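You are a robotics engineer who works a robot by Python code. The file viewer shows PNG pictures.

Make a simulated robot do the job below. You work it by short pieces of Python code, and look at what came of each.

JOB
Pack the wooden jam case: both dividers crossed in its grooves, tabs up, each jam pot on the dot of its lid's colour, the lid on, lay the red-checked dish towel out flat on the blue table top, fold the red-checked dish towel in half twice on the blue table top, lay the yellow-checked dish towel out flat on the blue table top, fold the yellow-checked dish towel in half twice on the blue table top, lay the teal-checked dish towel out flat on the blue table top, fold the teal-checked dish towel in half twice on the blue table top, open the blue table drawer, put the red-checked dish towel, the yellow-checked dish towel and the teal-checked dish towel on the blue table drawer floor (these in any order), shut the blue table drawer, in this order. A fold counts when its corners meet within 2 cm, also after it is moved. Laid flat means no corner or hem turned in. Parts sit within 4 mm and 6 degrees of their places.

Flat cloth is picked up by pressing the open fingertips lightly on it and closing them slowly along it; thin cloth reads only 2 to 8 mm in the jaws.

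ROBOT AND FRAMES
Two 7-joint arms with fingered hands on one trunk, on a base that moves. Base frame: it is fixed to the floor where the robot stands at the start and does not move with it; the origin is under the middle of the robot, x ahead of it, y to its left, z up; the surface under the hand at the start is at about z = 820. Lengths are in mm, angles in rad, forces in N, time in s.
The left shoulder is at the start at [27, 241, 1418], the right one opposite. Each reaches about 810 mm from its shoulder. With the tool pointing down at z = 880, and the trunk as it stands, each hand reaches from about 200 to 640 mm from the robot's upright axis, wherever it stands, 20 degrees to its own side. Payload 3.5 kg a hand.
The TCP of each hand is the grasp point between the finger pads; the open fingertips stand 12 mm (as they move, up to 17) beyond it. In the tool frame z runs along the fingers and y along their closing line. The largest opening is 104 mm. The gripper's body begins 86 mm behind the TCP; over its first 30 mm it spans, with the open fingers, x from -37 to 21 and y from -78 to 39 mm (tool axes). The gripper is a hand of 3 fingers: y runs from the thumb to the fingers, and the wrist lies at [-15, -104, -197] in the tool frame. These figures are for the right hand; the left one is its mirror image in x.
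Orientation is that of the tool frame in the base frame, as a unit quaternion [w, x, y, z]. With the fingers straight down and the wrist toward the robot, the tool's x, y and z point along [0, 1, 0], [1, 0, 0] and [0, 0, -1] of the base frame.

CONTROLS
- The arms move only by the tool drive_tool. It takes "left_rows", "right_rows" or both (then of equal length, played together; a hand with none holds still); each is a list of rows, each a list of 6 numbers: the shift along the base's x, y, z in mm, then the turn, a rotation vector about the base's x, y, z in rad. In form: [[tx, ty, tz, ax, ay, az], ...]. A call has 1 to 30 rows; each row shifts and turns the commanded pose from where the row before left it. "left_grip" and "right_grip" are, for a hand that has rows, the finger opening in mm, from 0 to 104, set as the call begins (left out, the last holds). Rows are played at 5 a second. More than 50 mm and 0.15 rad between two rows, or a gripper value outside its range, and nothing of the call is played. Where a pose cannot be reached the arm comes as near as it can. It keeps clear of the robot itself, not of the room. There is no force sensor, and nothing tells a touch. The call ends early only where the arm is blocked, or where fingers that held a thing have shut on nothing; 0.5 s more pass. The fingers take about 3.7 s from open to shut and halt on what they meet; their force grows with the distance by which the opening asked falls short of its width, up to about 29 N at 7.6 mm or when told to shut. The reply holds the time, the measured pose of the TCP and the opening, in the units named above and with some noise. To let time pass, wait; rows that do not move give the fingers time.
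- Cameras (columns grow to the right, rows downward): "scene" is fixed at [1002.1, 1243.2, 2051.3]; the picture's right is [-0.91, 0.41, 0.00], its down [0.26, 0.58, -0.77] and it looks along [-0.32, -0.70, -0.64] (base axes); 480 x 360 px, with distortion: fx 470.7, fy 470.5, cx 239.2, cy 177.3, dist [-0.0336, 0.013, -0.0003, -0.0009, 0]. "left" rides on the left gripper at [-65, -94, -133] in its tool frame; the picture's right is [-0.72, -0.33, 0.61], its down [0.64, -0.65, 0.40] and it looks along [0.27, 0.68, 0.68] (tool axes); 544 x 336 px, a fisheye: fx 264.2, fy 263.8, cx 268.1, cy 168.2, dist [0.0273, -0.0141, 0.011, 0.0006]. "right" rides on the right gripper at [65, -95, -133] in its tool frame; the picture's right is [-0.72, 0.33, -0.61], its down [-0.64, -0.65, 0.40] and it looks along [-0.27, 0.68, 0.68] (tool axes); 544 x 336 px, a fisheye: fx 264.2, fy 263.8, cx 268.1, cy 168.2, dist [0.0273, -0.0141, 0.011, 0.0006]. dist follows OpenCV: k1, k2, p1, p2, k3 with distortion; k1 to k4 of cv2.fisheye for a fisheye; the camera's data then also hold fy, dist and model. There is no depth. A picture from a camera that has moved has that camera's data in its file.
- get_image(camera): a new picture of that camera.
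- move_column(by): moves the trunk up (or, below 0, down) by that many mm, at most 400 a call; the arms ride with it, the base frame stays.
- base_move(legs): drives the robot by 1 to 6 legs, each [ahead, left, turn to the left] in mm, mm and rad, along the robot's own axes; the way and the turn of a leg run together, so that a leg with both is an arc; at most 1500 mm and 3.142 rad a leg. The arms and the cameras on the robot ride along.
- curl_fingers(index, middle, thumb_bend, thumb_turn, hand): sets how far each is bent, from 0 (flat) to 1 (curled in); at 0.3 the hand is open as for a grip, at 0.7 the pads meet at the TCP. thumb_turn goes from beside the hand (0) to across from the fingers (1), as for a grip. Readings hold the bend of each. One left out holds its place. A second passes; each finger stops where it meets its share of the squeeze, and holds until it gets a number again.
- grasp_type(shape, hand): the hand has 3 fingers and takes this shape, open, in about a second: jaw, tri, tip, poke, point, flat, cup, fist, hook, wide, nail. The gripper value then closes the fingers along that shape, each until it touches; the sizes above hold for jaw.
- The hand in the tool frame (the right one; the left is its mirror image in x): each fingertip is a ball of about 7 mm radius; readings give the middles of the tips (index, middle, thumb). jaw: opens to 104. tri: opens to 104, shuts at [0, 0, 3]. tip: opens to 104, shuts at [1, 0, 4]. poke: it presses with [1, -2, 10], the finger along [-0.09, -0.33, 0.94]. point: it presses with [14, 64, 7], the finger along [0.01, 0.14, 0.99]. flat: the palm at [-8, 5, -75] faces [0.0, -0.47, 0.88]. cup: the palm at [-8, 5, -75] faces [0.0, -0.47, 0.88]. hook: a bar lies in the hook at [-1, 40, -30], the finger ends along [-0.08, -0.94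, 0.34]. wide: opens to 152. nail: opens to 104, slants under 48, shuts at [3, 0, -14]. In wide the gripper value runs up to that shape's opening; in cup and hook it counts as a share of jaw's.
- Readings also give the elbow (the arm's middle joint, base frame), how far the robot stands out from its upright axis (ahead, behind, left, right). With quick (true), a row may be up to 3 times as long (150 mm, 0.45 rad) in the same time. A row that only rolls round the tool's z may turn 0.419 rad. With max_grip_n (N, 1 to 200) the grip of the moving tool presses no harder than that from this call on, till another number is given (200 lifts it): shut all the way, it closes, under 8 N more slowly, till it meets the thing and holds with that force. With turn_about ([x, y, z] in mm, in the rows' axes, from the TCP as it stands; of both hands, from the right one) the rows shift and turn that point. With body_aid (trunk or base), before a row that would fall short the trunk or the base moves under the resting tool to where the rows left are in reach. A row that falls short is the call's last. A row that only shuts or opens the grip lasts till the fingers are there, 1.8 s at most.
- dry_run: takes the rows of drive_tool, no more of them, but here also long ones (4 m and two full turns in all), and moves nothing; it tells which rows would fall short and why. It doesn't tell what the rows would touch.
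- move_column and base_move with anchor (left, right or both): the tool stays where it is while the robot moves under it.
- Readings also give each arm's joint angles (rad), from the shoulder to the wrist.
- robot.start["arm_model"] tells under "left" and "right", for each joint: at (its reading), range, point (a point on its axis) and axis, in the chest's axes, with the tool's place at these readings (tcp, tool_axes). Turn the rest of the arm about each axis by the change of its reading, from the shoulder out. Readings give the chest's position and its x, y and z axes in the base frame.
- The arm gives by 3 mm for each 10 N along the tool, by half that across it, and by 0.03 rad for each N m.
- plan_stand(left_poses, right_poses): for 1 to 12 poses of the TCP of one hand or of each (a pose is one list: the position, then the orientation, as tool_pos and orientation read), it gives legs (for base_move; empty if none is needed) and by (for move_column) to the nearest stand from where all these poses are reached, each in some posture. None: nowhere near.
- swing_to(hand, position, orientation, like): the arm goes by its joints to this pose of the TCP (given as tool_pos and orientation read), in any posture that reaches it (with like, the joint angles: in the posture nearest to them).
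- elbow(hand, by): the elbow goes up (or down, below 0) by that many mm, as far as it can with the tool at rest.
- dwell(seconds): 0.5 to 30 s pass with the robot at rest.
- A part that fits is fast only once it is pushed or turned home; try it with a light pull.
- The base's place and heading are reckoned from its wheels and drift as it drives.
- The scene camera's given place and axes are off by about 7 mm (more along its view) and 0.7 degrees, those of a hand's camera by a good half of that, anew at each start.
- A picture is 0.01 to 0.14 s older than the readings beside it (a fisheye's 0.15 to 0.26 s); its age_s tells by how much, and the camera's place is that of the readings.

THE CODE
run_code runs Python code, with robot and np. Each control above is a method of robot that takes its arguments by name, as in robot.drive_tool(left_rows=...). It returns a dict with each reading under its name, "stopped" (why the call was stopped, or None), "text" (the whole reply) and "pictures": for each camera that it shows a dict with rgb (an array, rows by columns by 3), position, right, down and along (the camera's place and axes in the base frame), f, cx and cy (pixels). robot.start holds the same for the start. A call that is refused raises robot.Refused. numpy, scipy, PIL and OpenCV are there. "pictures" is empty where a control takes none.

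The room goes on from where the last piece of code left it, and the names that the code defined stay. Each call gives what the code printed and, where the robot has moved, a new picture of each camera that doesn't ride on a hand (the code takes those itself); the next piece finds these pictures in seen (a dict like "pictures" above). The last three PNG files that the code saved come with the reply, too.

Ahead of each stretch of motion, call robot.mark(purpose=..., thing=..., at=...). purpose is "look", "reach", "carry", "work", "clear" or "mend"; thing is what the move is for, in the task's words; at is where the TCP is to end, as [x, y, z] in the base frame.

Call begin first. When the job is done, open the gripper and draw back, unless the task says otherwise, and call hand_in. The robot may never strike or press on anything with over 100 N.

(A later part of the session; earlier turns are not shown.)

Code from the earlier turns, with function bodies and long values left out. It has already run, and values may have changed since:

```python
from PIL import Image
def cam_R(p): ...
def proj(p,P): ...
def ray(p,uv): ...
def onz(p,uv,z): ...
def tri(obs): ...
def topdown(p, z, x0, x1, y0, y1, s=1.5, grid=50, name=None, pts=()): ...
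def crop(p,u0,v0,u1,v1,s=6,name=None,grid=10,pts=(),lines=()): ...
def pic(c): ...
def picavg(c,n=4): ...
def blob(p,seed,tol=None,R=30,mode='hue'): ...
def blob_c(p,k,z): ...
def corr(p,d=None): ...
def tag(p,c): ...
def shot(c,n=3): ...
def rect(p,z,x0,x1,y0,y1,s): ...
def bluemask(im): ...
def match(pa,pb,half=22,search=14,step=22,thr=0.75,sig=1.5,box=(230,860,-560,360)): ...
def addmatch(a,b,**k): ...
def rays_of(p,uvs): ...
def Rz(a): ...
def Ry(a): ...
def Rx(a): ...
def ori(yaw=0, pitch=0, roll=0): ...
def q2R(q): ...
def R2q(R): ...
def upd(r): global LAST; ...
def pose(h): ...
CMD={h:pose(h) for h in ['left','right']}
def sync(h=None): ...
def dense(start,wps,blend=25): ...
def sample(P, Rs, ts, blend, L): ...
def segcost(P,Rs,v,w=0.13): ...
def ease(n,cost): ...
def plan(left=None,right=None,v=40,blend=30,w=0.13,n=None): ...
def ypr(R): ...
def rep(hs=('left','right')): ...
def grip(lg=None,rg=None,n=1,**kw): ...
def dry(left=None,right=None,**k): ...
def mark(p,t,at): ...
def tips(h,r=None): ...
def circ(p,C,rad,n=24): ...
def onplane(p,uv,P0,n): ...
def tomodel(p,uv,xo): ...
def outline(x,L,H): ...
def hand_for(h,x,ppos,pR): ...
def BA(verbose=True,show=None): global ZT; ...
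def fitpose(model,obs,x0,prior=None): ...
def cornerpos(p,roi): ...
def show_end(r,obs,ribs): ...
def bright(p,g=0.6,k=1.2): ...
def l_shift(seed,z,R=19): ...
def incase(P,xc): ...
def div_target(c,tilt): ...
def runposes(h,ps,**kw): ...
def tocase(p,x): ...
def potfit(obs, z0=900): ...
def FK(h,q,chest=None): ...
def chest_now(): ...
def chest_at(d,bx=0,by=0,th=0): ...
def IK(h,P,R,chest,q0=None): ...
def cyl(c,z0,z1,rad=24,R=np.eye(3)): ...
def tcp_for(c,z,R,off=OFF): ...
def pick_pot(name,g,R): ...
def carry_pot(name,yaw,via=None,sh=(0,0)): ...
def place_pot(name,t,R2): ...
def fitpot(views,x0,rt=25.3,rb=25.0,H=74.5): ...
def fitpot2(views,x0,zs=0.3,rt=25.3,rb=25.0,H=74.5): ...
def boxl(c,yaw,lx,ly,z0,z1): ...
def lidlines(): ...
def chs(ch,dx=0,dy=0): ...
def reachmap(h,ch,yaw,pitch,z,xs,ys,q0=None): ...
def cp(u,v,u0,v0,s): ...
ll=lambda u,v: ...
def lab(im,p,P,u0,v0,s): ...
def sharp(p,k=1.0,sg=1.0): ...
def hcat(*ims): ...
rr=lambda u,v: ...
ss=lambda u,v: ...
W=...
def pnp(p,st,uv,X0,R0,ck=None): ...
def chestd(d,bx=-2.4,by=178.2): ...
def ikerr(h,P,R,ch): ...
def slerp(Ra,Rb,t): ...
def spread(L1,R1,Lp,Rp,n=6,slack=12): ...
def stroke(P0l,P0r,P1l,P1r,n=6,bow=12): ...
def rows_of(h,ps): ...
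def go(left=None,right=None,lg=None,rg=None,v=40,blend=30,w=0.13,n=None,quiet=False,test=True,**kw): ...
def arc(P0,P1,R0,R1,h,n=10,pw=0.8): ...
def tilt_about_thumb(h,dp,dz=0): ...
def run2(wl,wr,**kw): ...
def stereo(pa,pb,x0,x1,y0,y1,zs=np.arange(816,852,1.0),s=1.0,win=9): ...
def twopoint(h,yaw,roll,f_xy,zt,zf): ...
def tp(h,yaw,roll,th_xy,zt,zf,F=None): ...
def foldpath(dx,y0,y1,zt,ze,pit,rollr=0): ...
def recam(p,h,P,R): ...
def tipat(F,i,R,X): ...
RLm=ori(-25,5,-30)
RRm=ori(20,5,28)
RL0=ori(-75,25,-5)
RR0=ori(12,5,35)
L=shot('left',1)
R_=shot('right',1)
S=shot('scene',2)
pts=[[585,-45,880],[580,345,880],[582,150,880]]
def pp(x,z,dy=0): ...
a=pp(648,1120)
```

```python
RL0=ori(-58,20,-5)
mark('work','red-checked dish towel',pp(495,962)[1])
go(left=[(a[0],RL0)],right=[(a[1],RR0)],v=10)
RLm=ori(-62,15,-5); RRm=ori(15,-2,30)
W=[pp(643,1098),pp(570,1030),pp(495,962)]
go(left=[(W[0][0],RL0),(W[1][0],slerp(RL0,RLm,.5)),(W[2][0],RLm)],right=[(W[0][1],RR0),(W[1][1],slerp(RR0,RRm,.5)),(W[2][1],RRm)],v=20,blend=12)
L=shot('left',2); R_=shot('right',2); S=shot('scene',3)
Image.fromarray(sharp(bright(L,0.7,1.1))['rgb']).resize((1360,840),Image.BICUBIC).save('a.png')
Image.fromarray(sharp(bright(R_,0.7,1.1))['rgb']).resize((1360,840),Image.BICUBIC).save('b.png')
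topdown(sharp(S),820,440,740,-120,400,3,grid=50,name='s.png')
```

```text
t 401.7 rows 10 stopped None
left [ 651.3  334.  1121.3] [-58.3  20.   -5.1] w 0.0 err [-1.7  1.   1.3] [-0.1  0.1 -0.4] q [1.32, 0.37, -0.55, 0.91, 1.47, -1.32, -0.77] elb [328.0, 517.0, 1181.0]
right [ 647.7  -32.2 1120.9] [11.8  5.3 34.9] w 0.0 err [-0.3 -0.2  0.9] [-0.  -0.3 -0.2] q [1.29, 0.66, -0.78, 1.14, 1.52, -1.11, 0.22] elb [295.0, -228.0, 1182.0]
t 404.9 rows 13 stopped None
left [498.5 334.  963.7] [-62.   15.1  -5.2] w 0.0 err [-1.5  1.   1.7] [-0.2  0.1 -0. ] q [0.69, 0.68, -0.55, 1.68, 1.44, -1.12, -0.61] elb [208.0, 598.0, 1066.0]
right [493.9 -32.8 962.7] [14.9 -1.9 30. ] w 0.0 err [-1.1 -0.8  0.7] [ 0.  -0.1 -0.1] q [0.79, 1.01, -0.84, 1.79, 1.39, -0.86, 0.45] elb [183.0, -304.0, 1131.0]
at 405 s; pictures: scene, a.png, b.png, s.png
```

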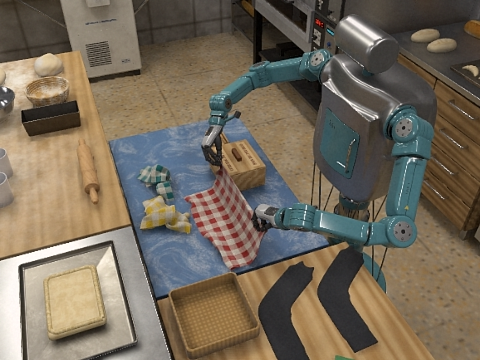

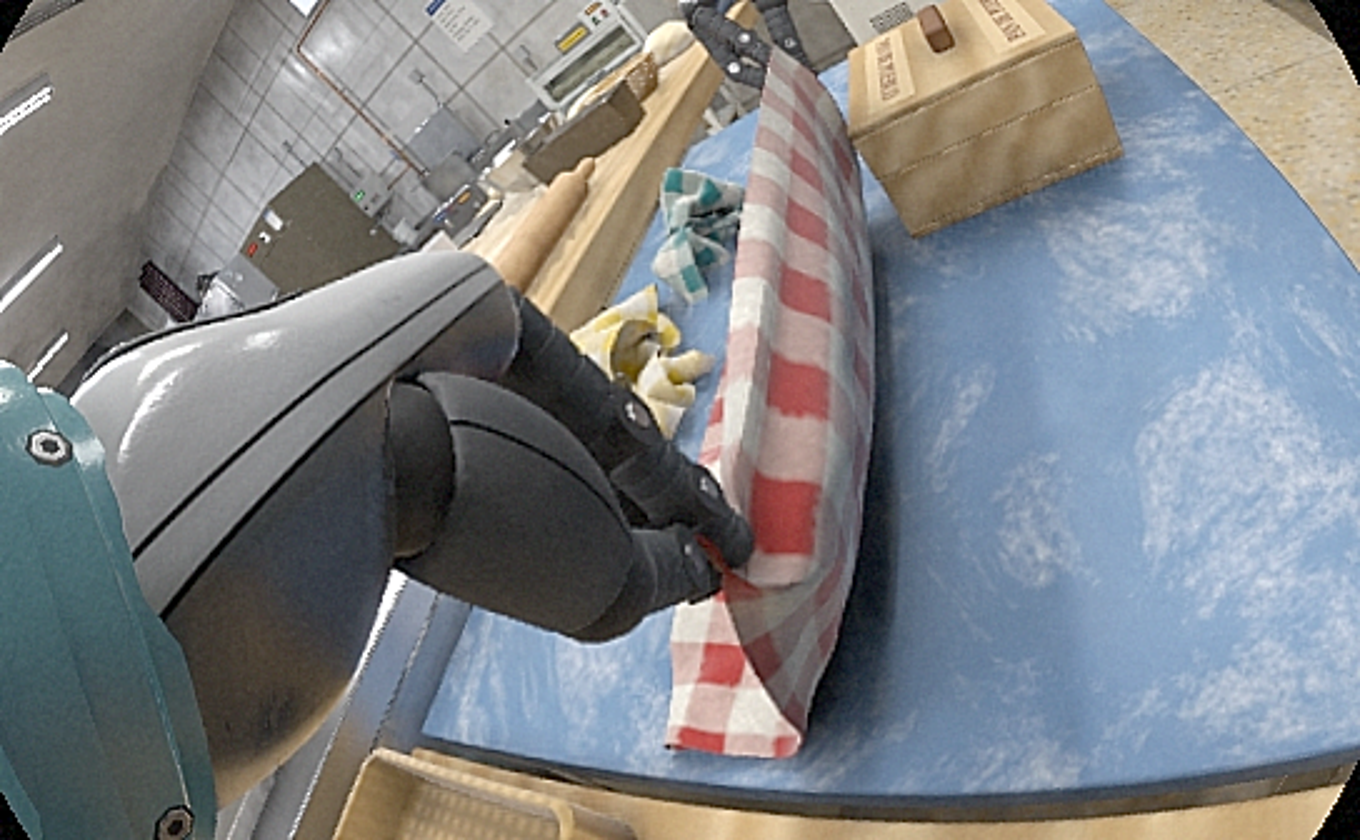

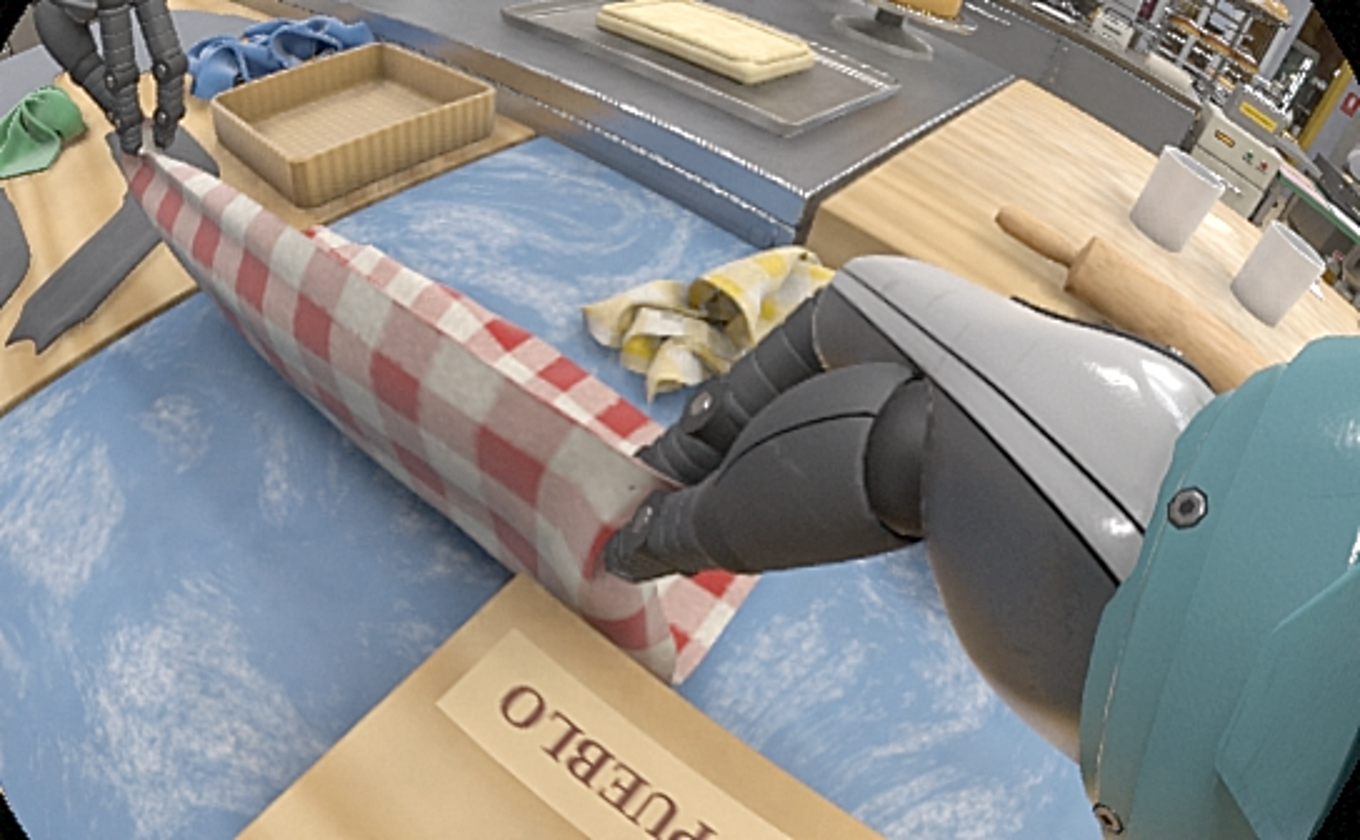

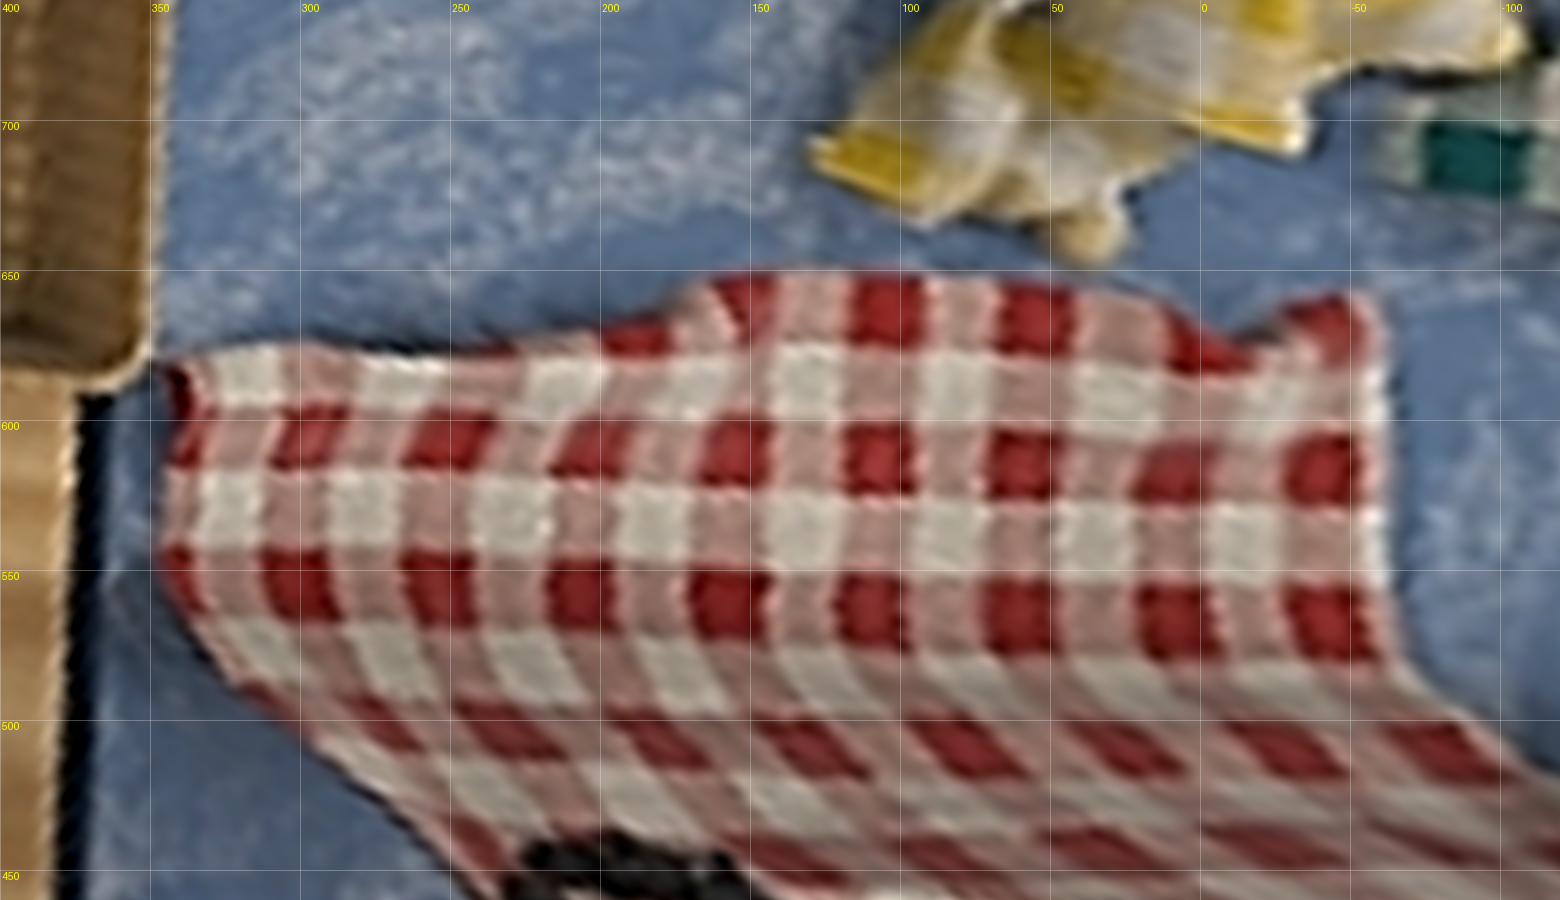

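```python
print('case corner',onz(L,(915/2.5-.5,237/2.5-.5),818).round(1),onz(R_,(517/2.5-.5,574/2.5-.5),915).round(1),onz(R_,(900/2.5-.5,838/2.5-.5),915).round(1))
RL0=ori(-45,20,-8)
A0=(np.array([680,333,1128.]),np.array([641,-31,1128.]))
mark('mend','red-checked dish towel',A0[1])
go(left=[(np.array([590,333,1045.]),slerp(RLm,RL0,.5)),(A0[0],RL0)],right=[(np.array([570,-32,1045.]),slerp(RRm,RR0,.5)),(A0[1],RR0)],v=20)
upd(robot.dwell(seconds=1.0))
L=shot('left',1); R_=shot('right',1); S=shot('scene',2)
pts=[[638,-55,848],[678,350,848],[658,150,848],[648,50,848],[668,250,848]]
crop(sharp(bright(R_,0.7,1.1)),40,130,290,336,6,'b.png',grid=10,pts=pts)
crop(sharp(bright(L,0.7,1.1)),280,100,460,336,6,'a.png',grid=10,pts=pts)
crop(sharp(S),160,160,240,280,10,'s.png',grid=10,pts=pts)
```

```text
case corner [482.8  -7.  818. ] [4.804e+02 6.000e-01 9.150e+02] [ 480.  -151.3  915. ]
t 408.0 rows 14 stopped None
left [ 678.5  333.7 1129.9] [-45.2  19.8  -8.1] w 0.0 err [-1.5  0.7  1.9] [ 0.1  0.2 -0.3] q [1.33, 0.35, -0.56, 0.91, 1.36, -1.2, -0.56] elb [331.0, 512.0, 1185.0]
right [ 640.1  -31.2 1129. ] [12.4  4.8 34.7] w 0.0 err [-0.9 -0.2  1. ] [-0.3  0.1  0.3] q [1.29, 0.67, -0.78, 1.18, 1.52, -1.13, 0.26] elb [292.0, -232.0, 1185.0]
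at 410 s; pictures: scene, b.png, a.png, s.png
```

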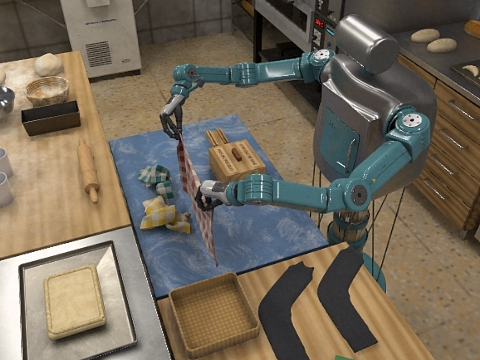

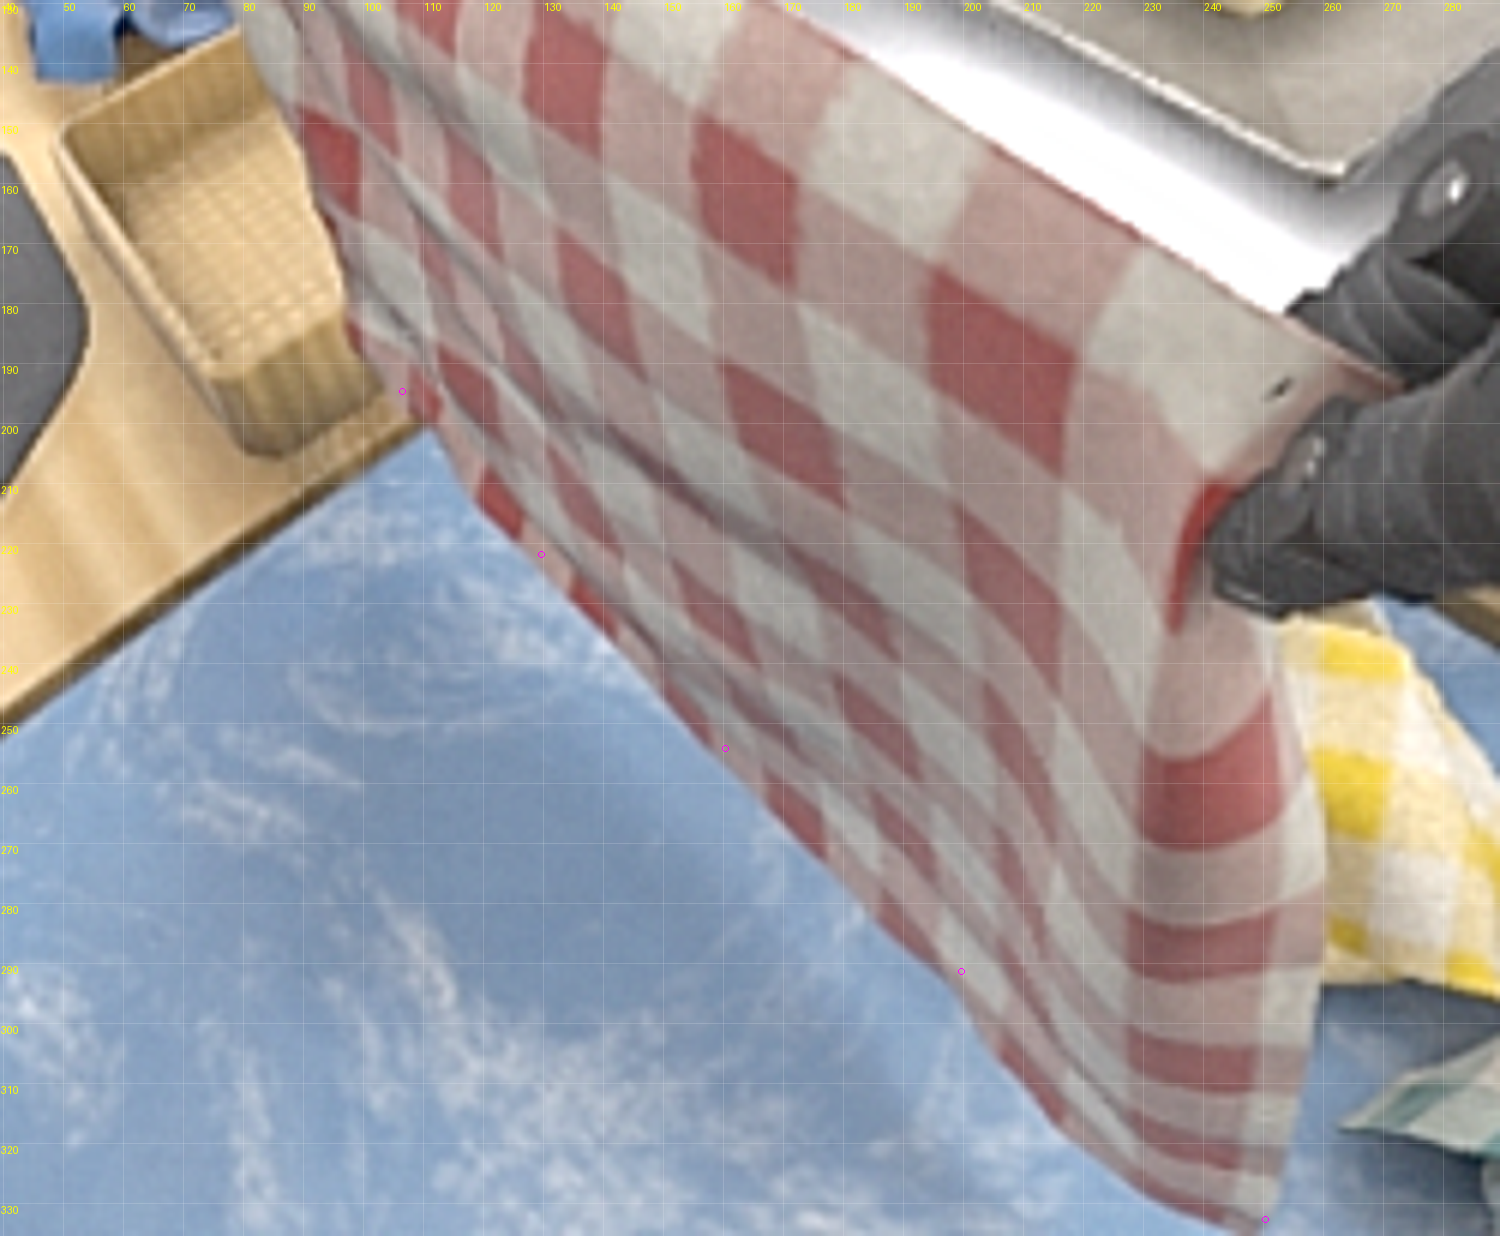

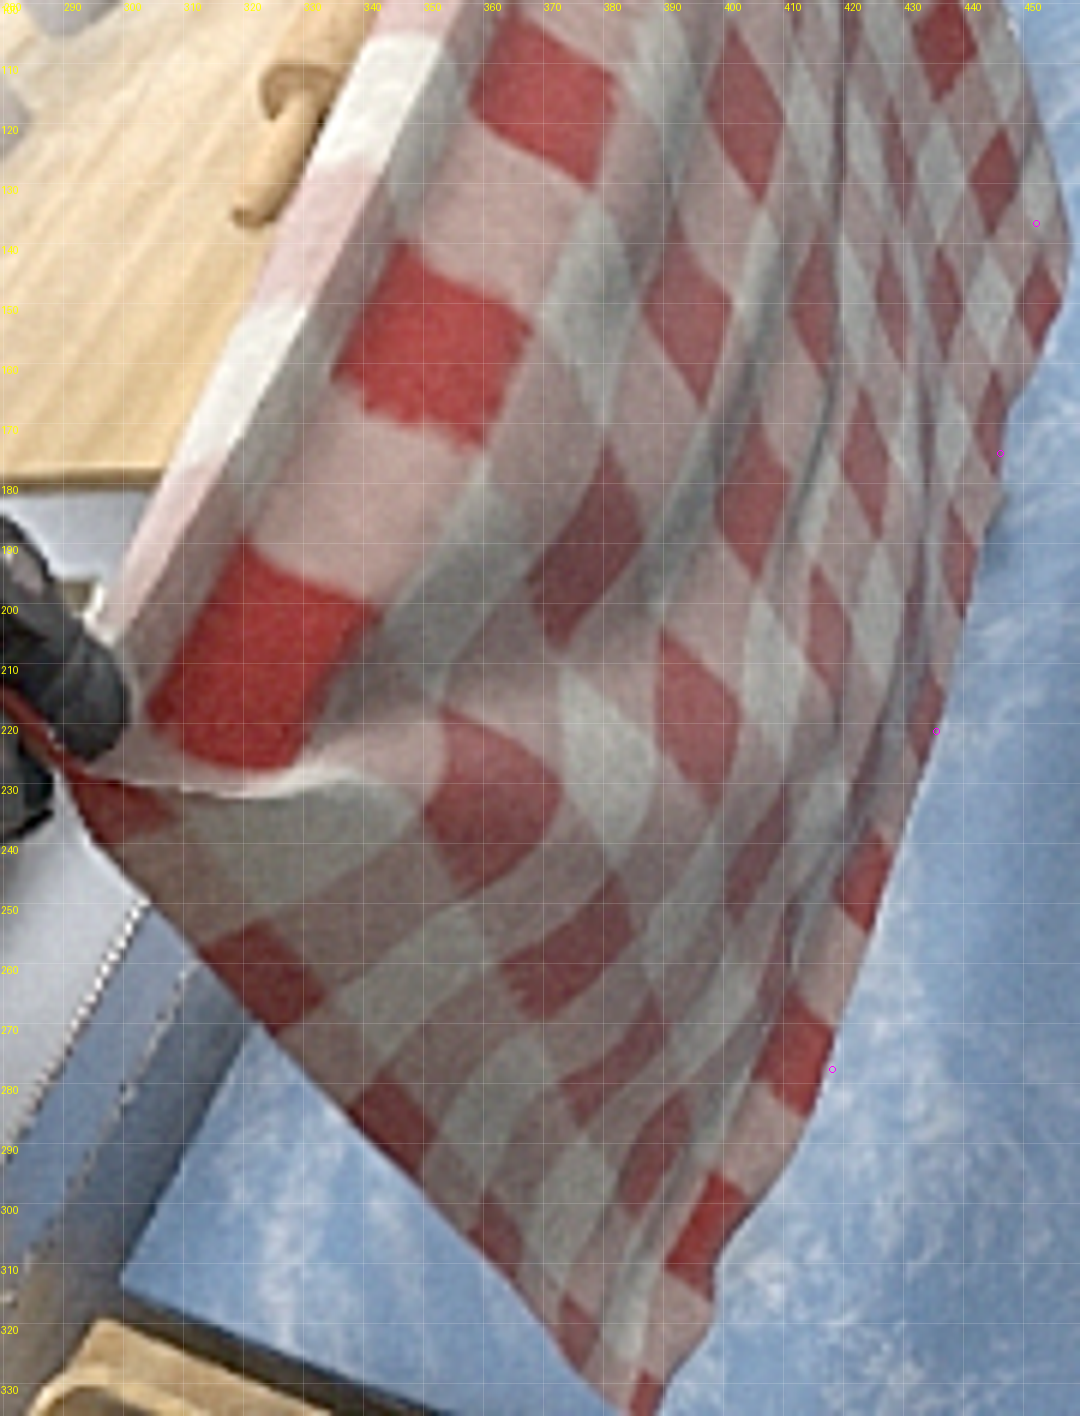

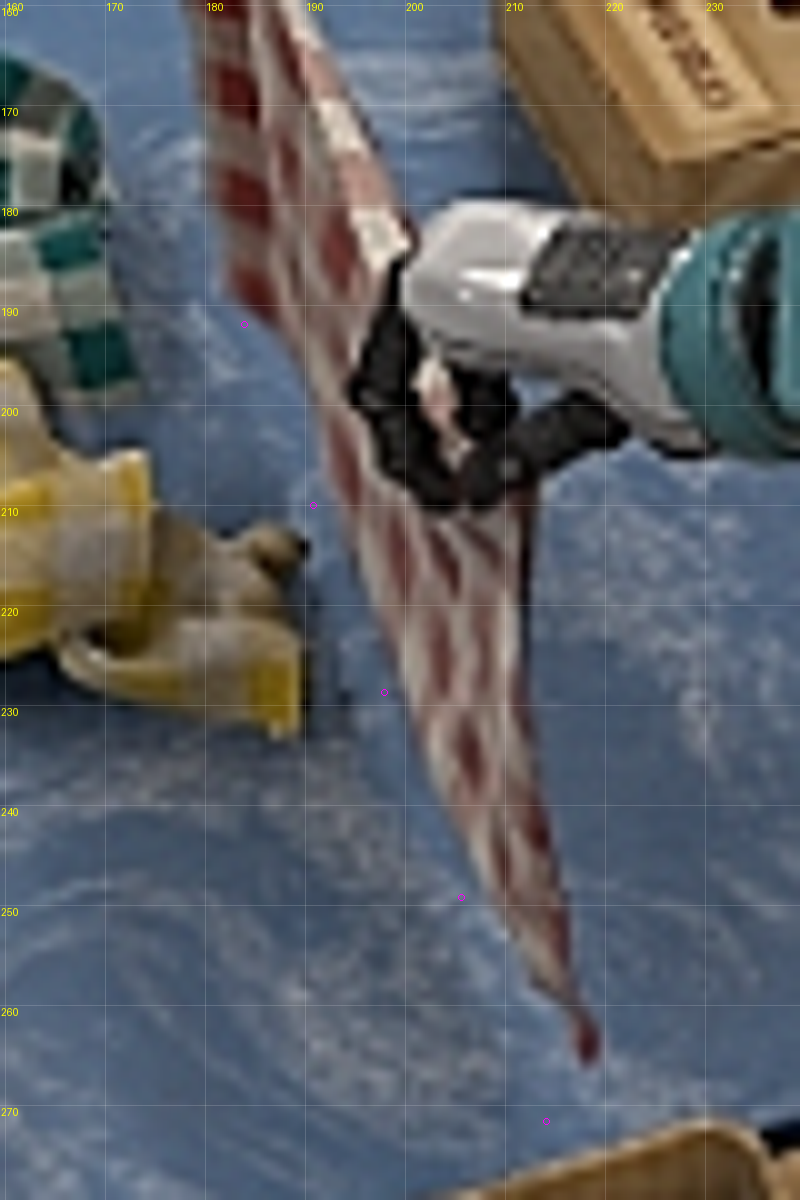

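```python
print(tri([(R_,(97.5,185)),(S,(218,266))]))
print(tri([(R_,(248,335.5)),(S,(182,188))]))
print(tri([(R_,(118,214)),(L,(397,314))]),tri([(R_,(126,221)),(L,(403,301))]))
print(tri([(R_,(134,229)),(L,(413,285))]),tri([(R_,(142,237)),(L,(418,271))]))
print(tri([(R_,(150,245)),(L,(424,255))]),tri([(R_,(166,263)),(L,(432,227))]))
print(tri([(R_,(186,283)),(L,(440,203))]),tri([(R_,(205,304)),(L,(445,179))]))
```

```text
(array([668.2, 358. , 880. ]), [[-0.5, 0.2], [-0.4, 0.0]])
(array([635.5, -58.3, 863.6]), [[4.2, -2.6], [1.9, 0.2]])
(array([680. , 305.2, 828.6]), [[2.8, -3.6], [6.4, 1.5]]) (array([680.9, 281.5, 821.5]), [[2.4, -3.1], [5.3, 1.2]])
(array([676.4, 252.4, 819.4]), [[1.5, -1.9], [3.1, 0.6]]) (array([675.3, 226.3, 816.2]), [[1.5, -1.8], [2.8, 0.6]])
(array([671.6, 197.8, 818.6]), [[1.2, -1.5], [2.2, 0.4]]) (array([664.8, 144.4, 820.5]), [[1.7, -2.2], [2.9, 0.4]])
(array([658.2,  89.9, 816.3]), [[1.4, -1.9], [2.3, 0.3]]) (array([649.1,  37.1, 821.5]), [[2.3, -3.2], [3.4, 0.2]])
at 410 s; pictures: none, as the robot has not moved
```

```python
print(CMD)
S=shot('scene',3); Lp=shot('left',3); Rp=shot('right',3)
crop(S,100,60,400,330,4,'a.png')
crop(Lp,0,0,544,336,2,'b.png')
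crop(Rp,0,0,544,336,2,'c.png')
```

```text
{'left': (array([ 680.,  333., 1128.]), array([[ 0.73388355,  0.66446302,  0.1410809 ],
       [ 0.66656698, -0.66446302, -0.33790139],
       [-0.13077994,  0.34202014, -0.9305476 ]])), 'right': (array([ 641.,  -31., 1128.]), array([[-0.21920935,  0.97442545, -0.04941957],
       [ 0.790858  ,  0.20712052,  0.57588602],
       [ 0.5713938 ,  0.08715574, -0.81603492]]))}
at 411 s; pictures: a.png, b.png, c.png
```

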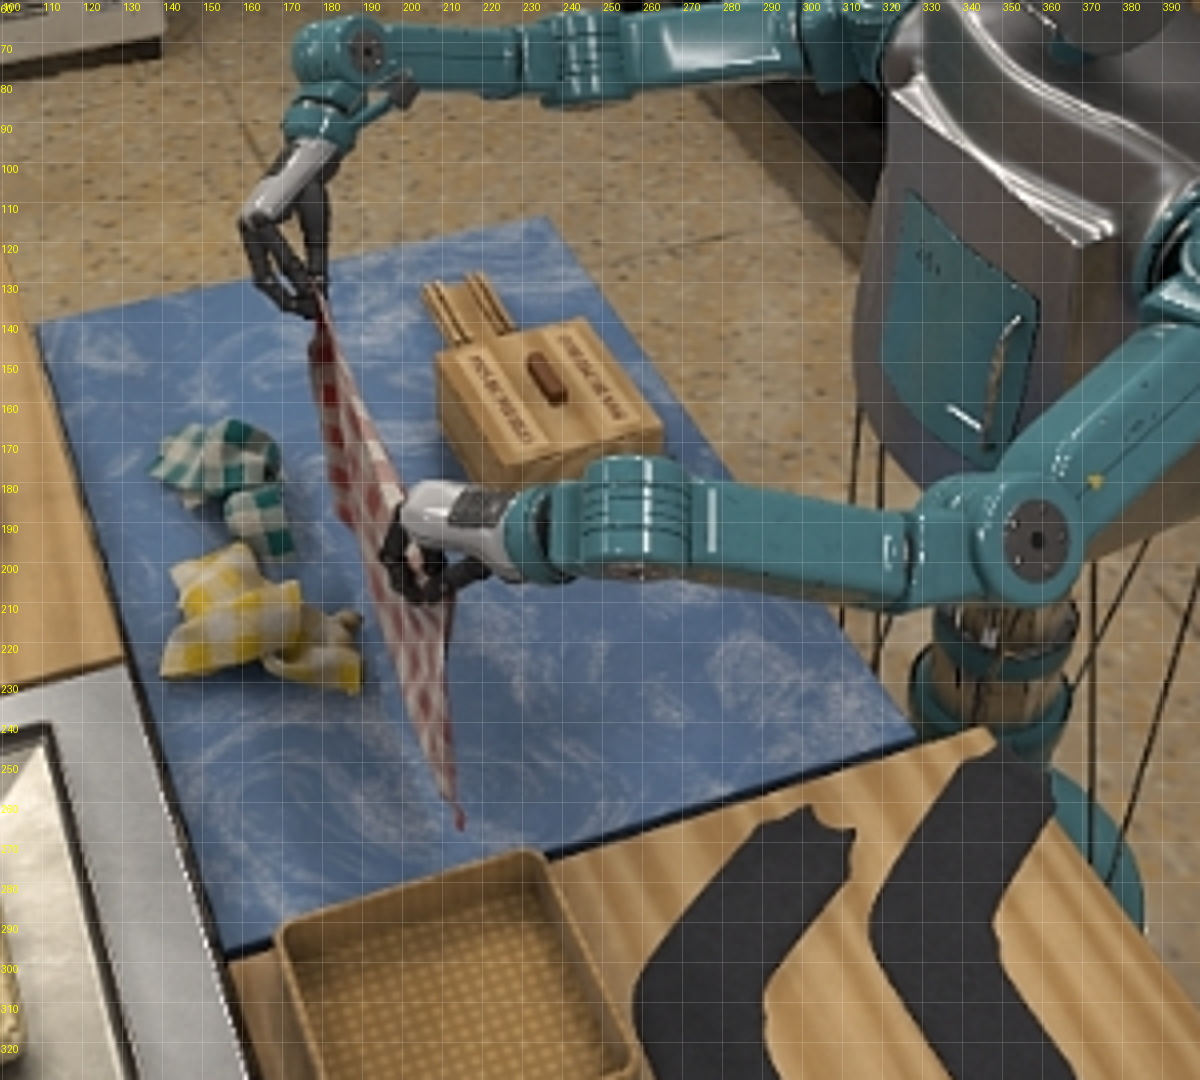

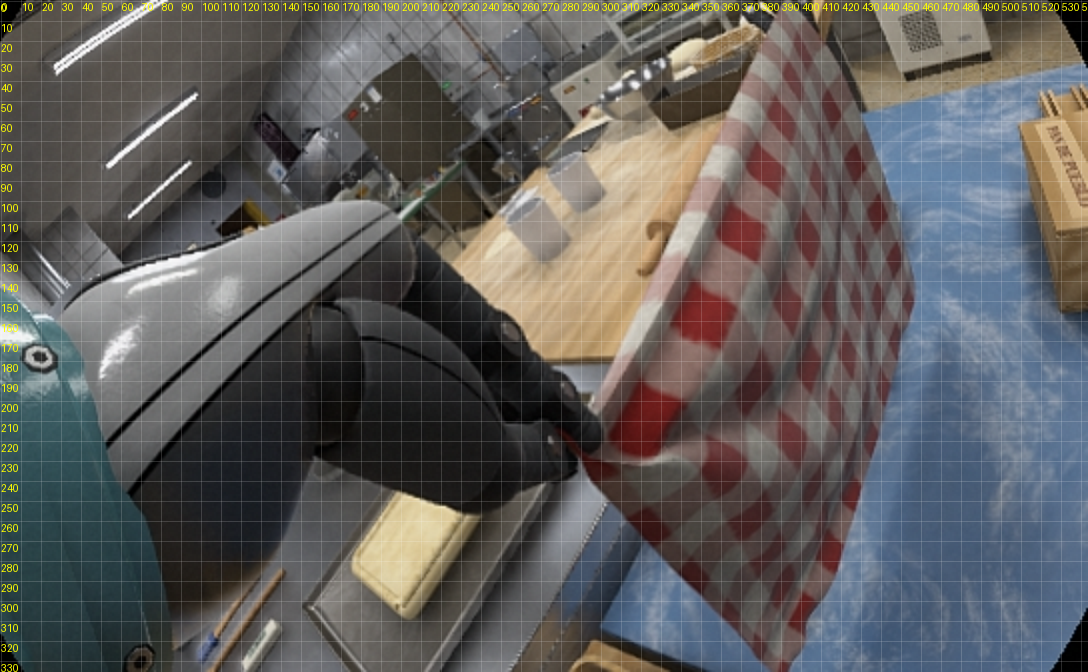

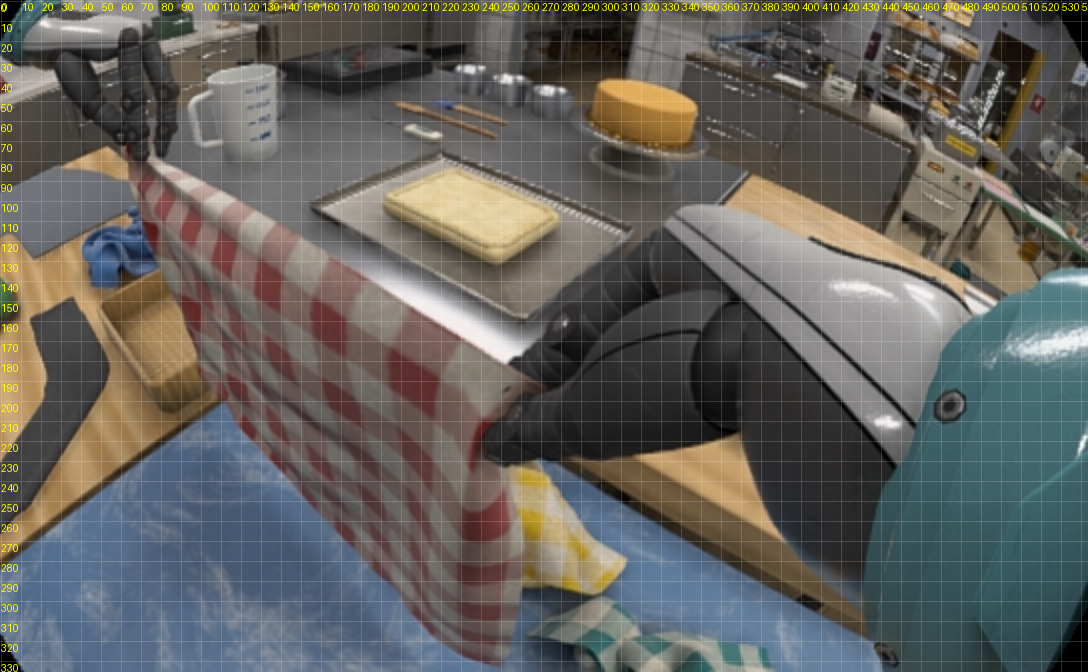

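```python
a=crop(S,170,160,240,280,8,grid=10); b=crop(Lp,360,110,480,336,4,grid=10); c=crop(Rp,80,170,280,336,4,grid=10)
a.save('a.png'); b.save('b.png'); c.save('c.png')
print(tri([(S,(214.3,266.5)),(Lp,(388,336))]))
print(tri([(S,(214.3,266.5)),(Rp,(110,200))]))
print(tri([(S,(185,189)),(Rp,(251,331))]))
print(tri([(S,(185,189)),(Lp,(456,145))]))
print(tri([(Rp,(251,331)),(Lp,(456,145))]))
```

```text
(array([677. , 347.8, 871.8]), [[-0.4, -0.2], [0.5, 0.9]])
(array([672.1, 330.6, 848.8]), [[-0.7, 0.1], [-1.0, 0.4]])
(array([635. , -54.3, 863.2]), [[-0.6, -0.1], [-1.3, 0.8]])
(array([631.6, -50.7, 846.3]), [[0.9, 3.5], [-0.7, -6.8]])
(array([639.7, -52.9, 827.3]), [[-2.2, 2.9], [-2.7, -0.2]])
at 411 s; pictures: a.png, b.png, c.png
```

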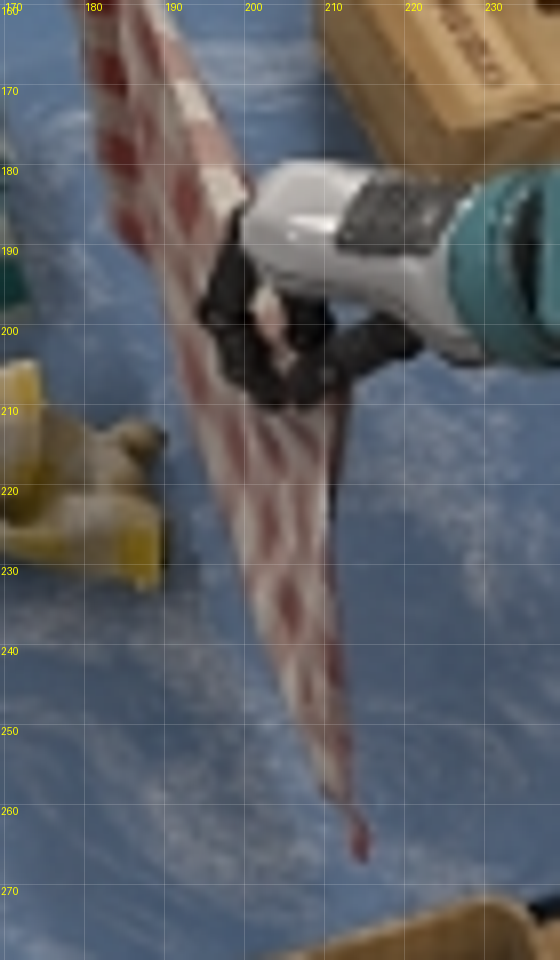

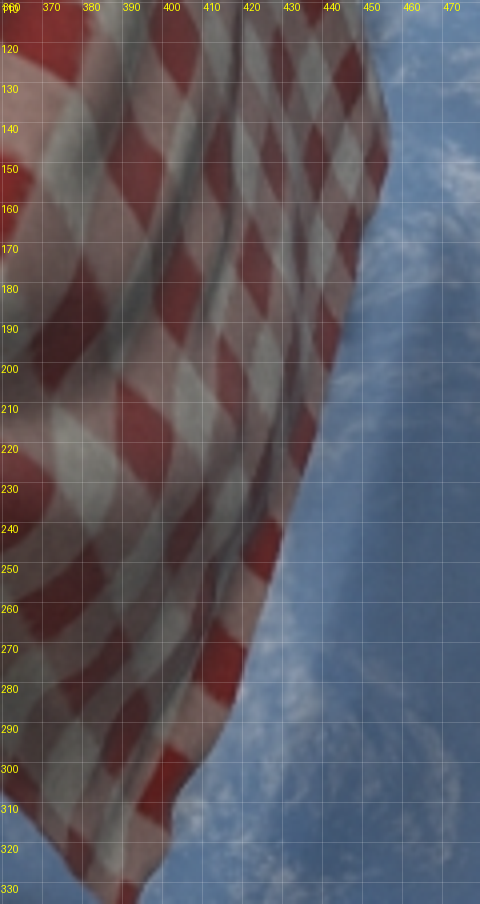

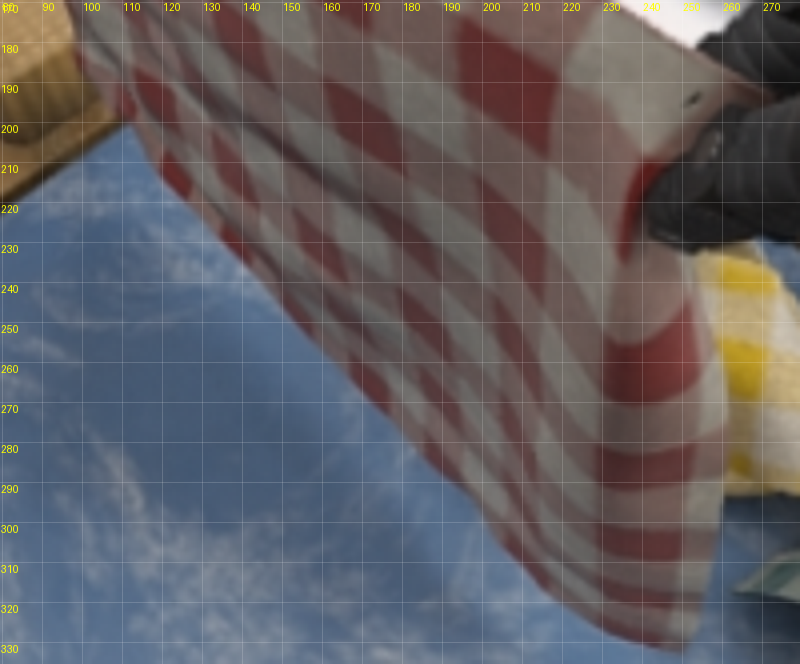

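```python
mark('work','red-checked dish towel',[671,-33,1112])
go(left=[(np.array([652,331,1112.]),RL0)],right=[(np.array([671,-33,1112.]),RR0)],v=12)
S=shot('scene',3); Lp=shot('left',3); Rp=shot('right',3)
a=crop(S,150,150,250,290,7,grid=10); b=crop(Lp,330,60,520,336,4,grid=10); c=crop(Rp,80,150,330,336,4,grid=10)
a.save('a.png'); b.save('b.png'); c.save('c.png')
```

```text
t 412.8 rows 5 stopped None
left [ 650.3  332.  1114. ] [-45.2  19.8  -8. ] w 0.0 err [-1.7  1.   2. ] [ 0.1  0.1 -0.2] q [1.21, 0.43, -0.55, 1.15, 1.34, -1.19, -0.44] elb [312.0, 534.0, 1154.0]
right [ 670.4  -33.8 1112.6] [12.2  4.8 34.7] w 0.0 err [-0.6 -0.8  0.6] [-0.3  0.2  0.2] q [1.34, 0.56, -0.77, 0.94, 1.52, -1.13, 0.1] elb [311.0, -204.0, 1190.0]
at 413 s; pictures: scene, a.png, b.png, c.png
```

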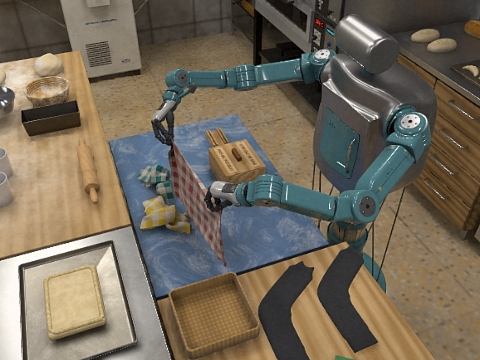

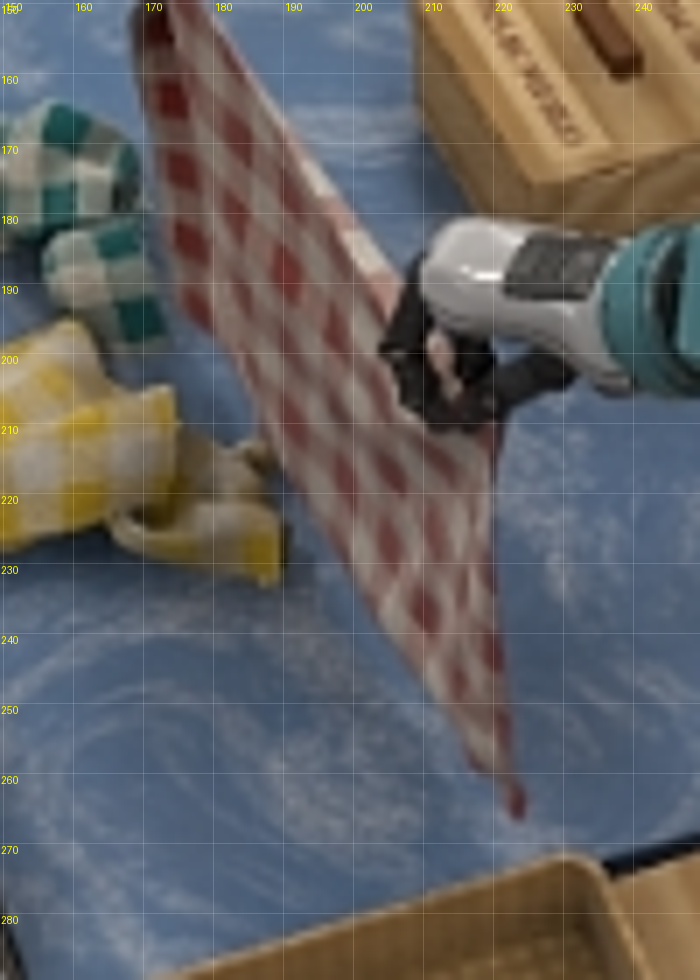

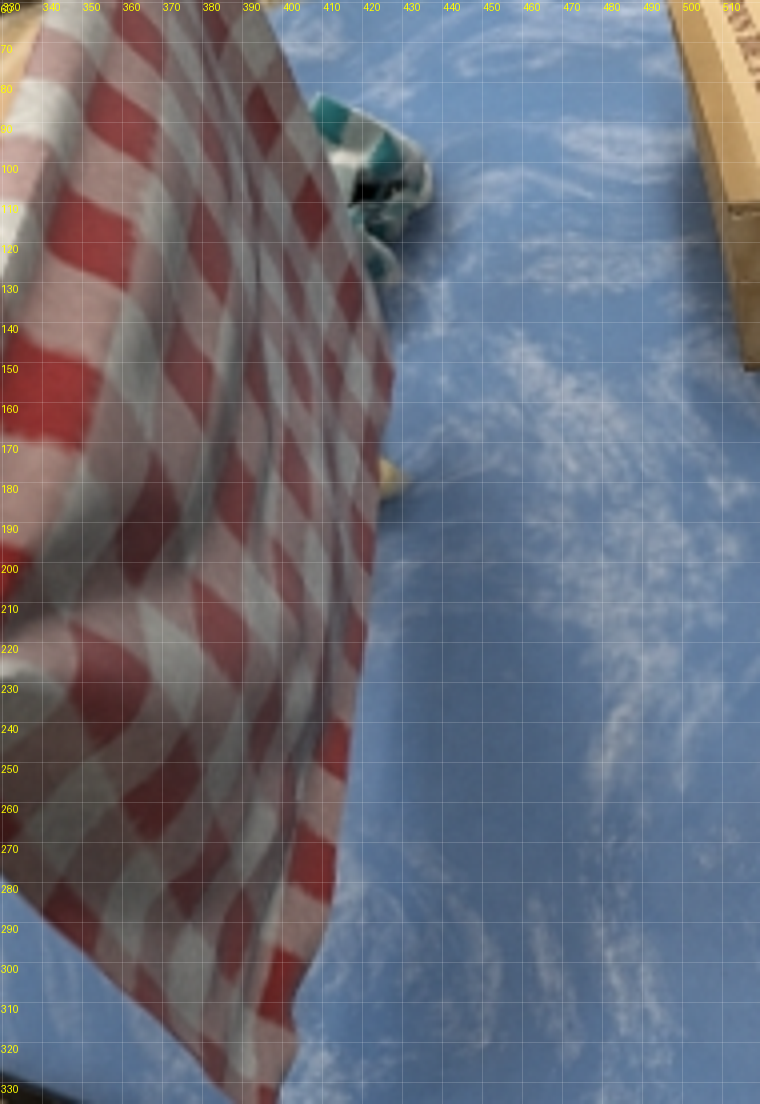

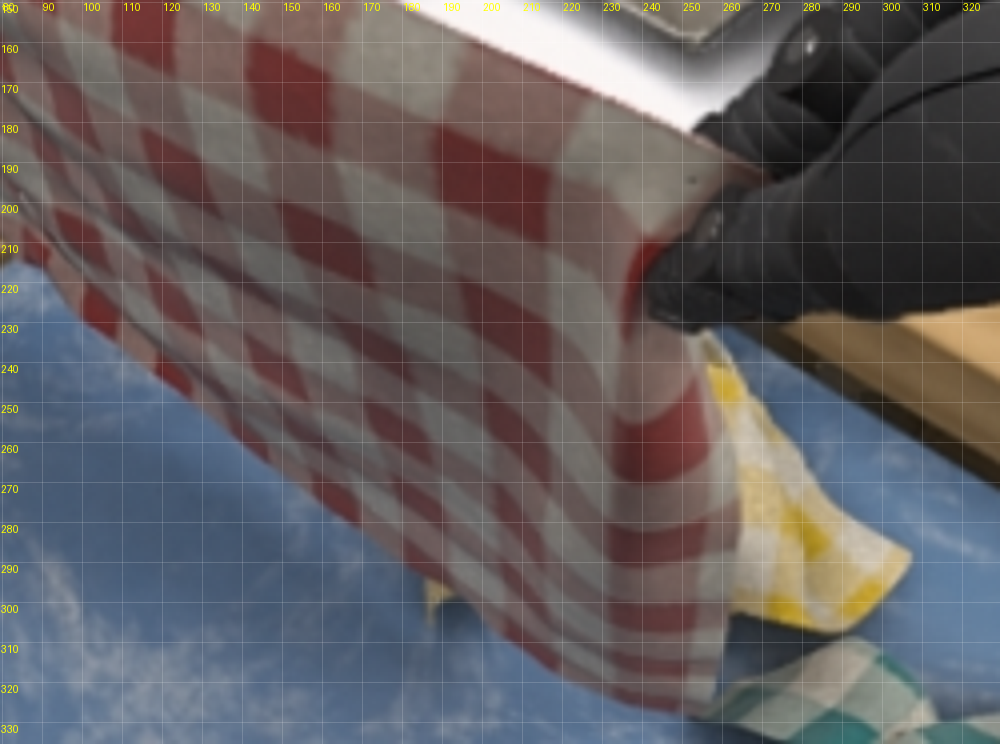

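```python
Ls=[(399,307),(408,277),(413,248),(418,218),(420,194),(422,171),(424,153)]
Rs=[(88,211),(104,228),(122,243),(140,258),(161,275),(183,291),(206,307),(232,323)]
for off in (0,1):
    print('off',off)
    for i,l in enumerate(Ls):
        print(tri([(Lp,l),(Rp,Rs[i+off])]))
print(tri([(Lp,(430,180)),(Rp,(186,306)),(S,(189.5,214))]))
```

```text
off 0
(array([645. , 305.8, 867.8]), [[-0.2, -0.0], [-0.1, 0.1]])
(array([647.9, 257.3, 855.7]), [[0.3, 0.0], [0.1, -0.2]])
(array([652.9, 208. , 850.8]), [[0.5, 0.0], [0.2, -0.3]])
(array([653.7, 156.6, 855.9]), [[0.4, 0.0], [0.2, -0.3]])
(array([656.6, 107.5, 855.5]), [[1.1, 0.0], [0.6, -1.0]])
(array([657.5,  59.5, 861.3]), [[1.1, 0.0], [0.7, -1.1]])
(array([657.9,  15.3, 863.6]), [[0.9, -0.0], [0.6, -1.0]])
off 1
(array([658.5, 292.1, 816.4]), [[2.1, 0.3], [0.9, -1.2]])
(array([662.5, 238.9, 808.5]), [[0.9, 0.1], [0.4, -0.6]])
(array([665.7, 185.9, 808.4]), [[1.4, 0.1], [0.7, -1.0]])
(array([666.5, 127.9, 813.1]), [[1.5, 0.1], [0.8, -1.2]])
(array([668.9,  76.1, 816.7]), [[1.9, 0.0], [1.1, -1.8]])
(array([668.8,  25.4, 825.5]), [[1.9, -0.0], [1.2, -2.1]])
(array([669.9, -24.2, 827.3]), [[1.4, -0.0], [0.9, -1.7]])
(array([651. ,  50.1, 827. ]), [[1.1, -0.8], [2.4, -2.2], [1.0, 0.3]])
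at 413 s; pictures: none, as the robot has not moved
```

```python
mark('work','red-checked dish towel',[496,-44,945])
wl=[(np.array([649,331,1090.]),RL0),(np.array([604,327,1077.]),RL0),(np.array([466,319,945.]),RL0)]
wr=[(np.array([667,-33,1090.]),RR0),(np.array([630,-36,1078.]),RR0),(np.array([496,-44,945.]),RR0)]
print(dry(left=wl,right=wr,v=14))
go(left=wl,right=wr,v=14,blend=6)
S=shot('scene',3); Lp=shot('left',3); Rp=shot('right',3)
a=crop(S,150,150,310,290,7,grid=10); b=crop(Lp,0,0,544,336,2,grid=20); c=crop(Rp,0,0,544,336,2,grid=20)
a.save('a.png'); b.save('b.png'); c.save('c.png')
```

```text
21 every row is in reach
left fingertips at the last pose, as now bent (base frame): [[458.0, 317.0, 944.0], [477.0, 321.0, 940.0], [467.0, 325.0, 944.0]]
right fingertips at the last pose, as now bent (base frame): [[496.0, -37.0, 948.0], [501.0, -51.0, 937.0], [492.0, -46.0, 942.0]]
{'stopped': None, 'text': 'every row is in reach\nleft fingertips at the last pose, as now bent (base frame): [[458.0, 317.0, 944.0], [477.0, 321.0, 940.0], [467.0, 325.0, 944.0]]\nright fingertips at the last pose, as now bent (base frame): [[496.0, -37.0, 948.0], [501.0, -51.0, 937.0], [492.0, -46.0, 942.0]]', 'every row is in reach': '', 'left fingertips at the last pose, as now bent (base frame)': [[458.0, 317.0, 944.0], [477.0, 321.0, 940.0], [467.0, 325.0, 944.0]], 'right fingertips at the last pose, as now bent (base frame)': [[496.0, -37.0, 948.0], [501.0, -51.0, 937.0], [492.0, -46.0, 942.0]], 'pictures': {}}
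t 418.1 rows 21 stopped None
left [464.7 319.8 946.5] [-45.2  19.8  -8. ] w 0.0 err [-1.3  0.8  1.5] [ 0.1  0.1 -0.2] q [0.43, 0.76, -0.52, 1.97, 1.14, -0.84, -0.19] elb [149.0, 618.0, 1048.0]
right [495.5 -45.6 946.4] [12.2  4.9 34.7] w 0.0 err [-0.5 -1.6  1.4] [-0.3  0.   0.1] q [0.64, 1.06, -0.78, 1.77, 1.49, -0.63, 0.31] elb [157.0, -313.0, 1124.0]
at 418 s; pictures: scene, a.png, b.png, c.png
```

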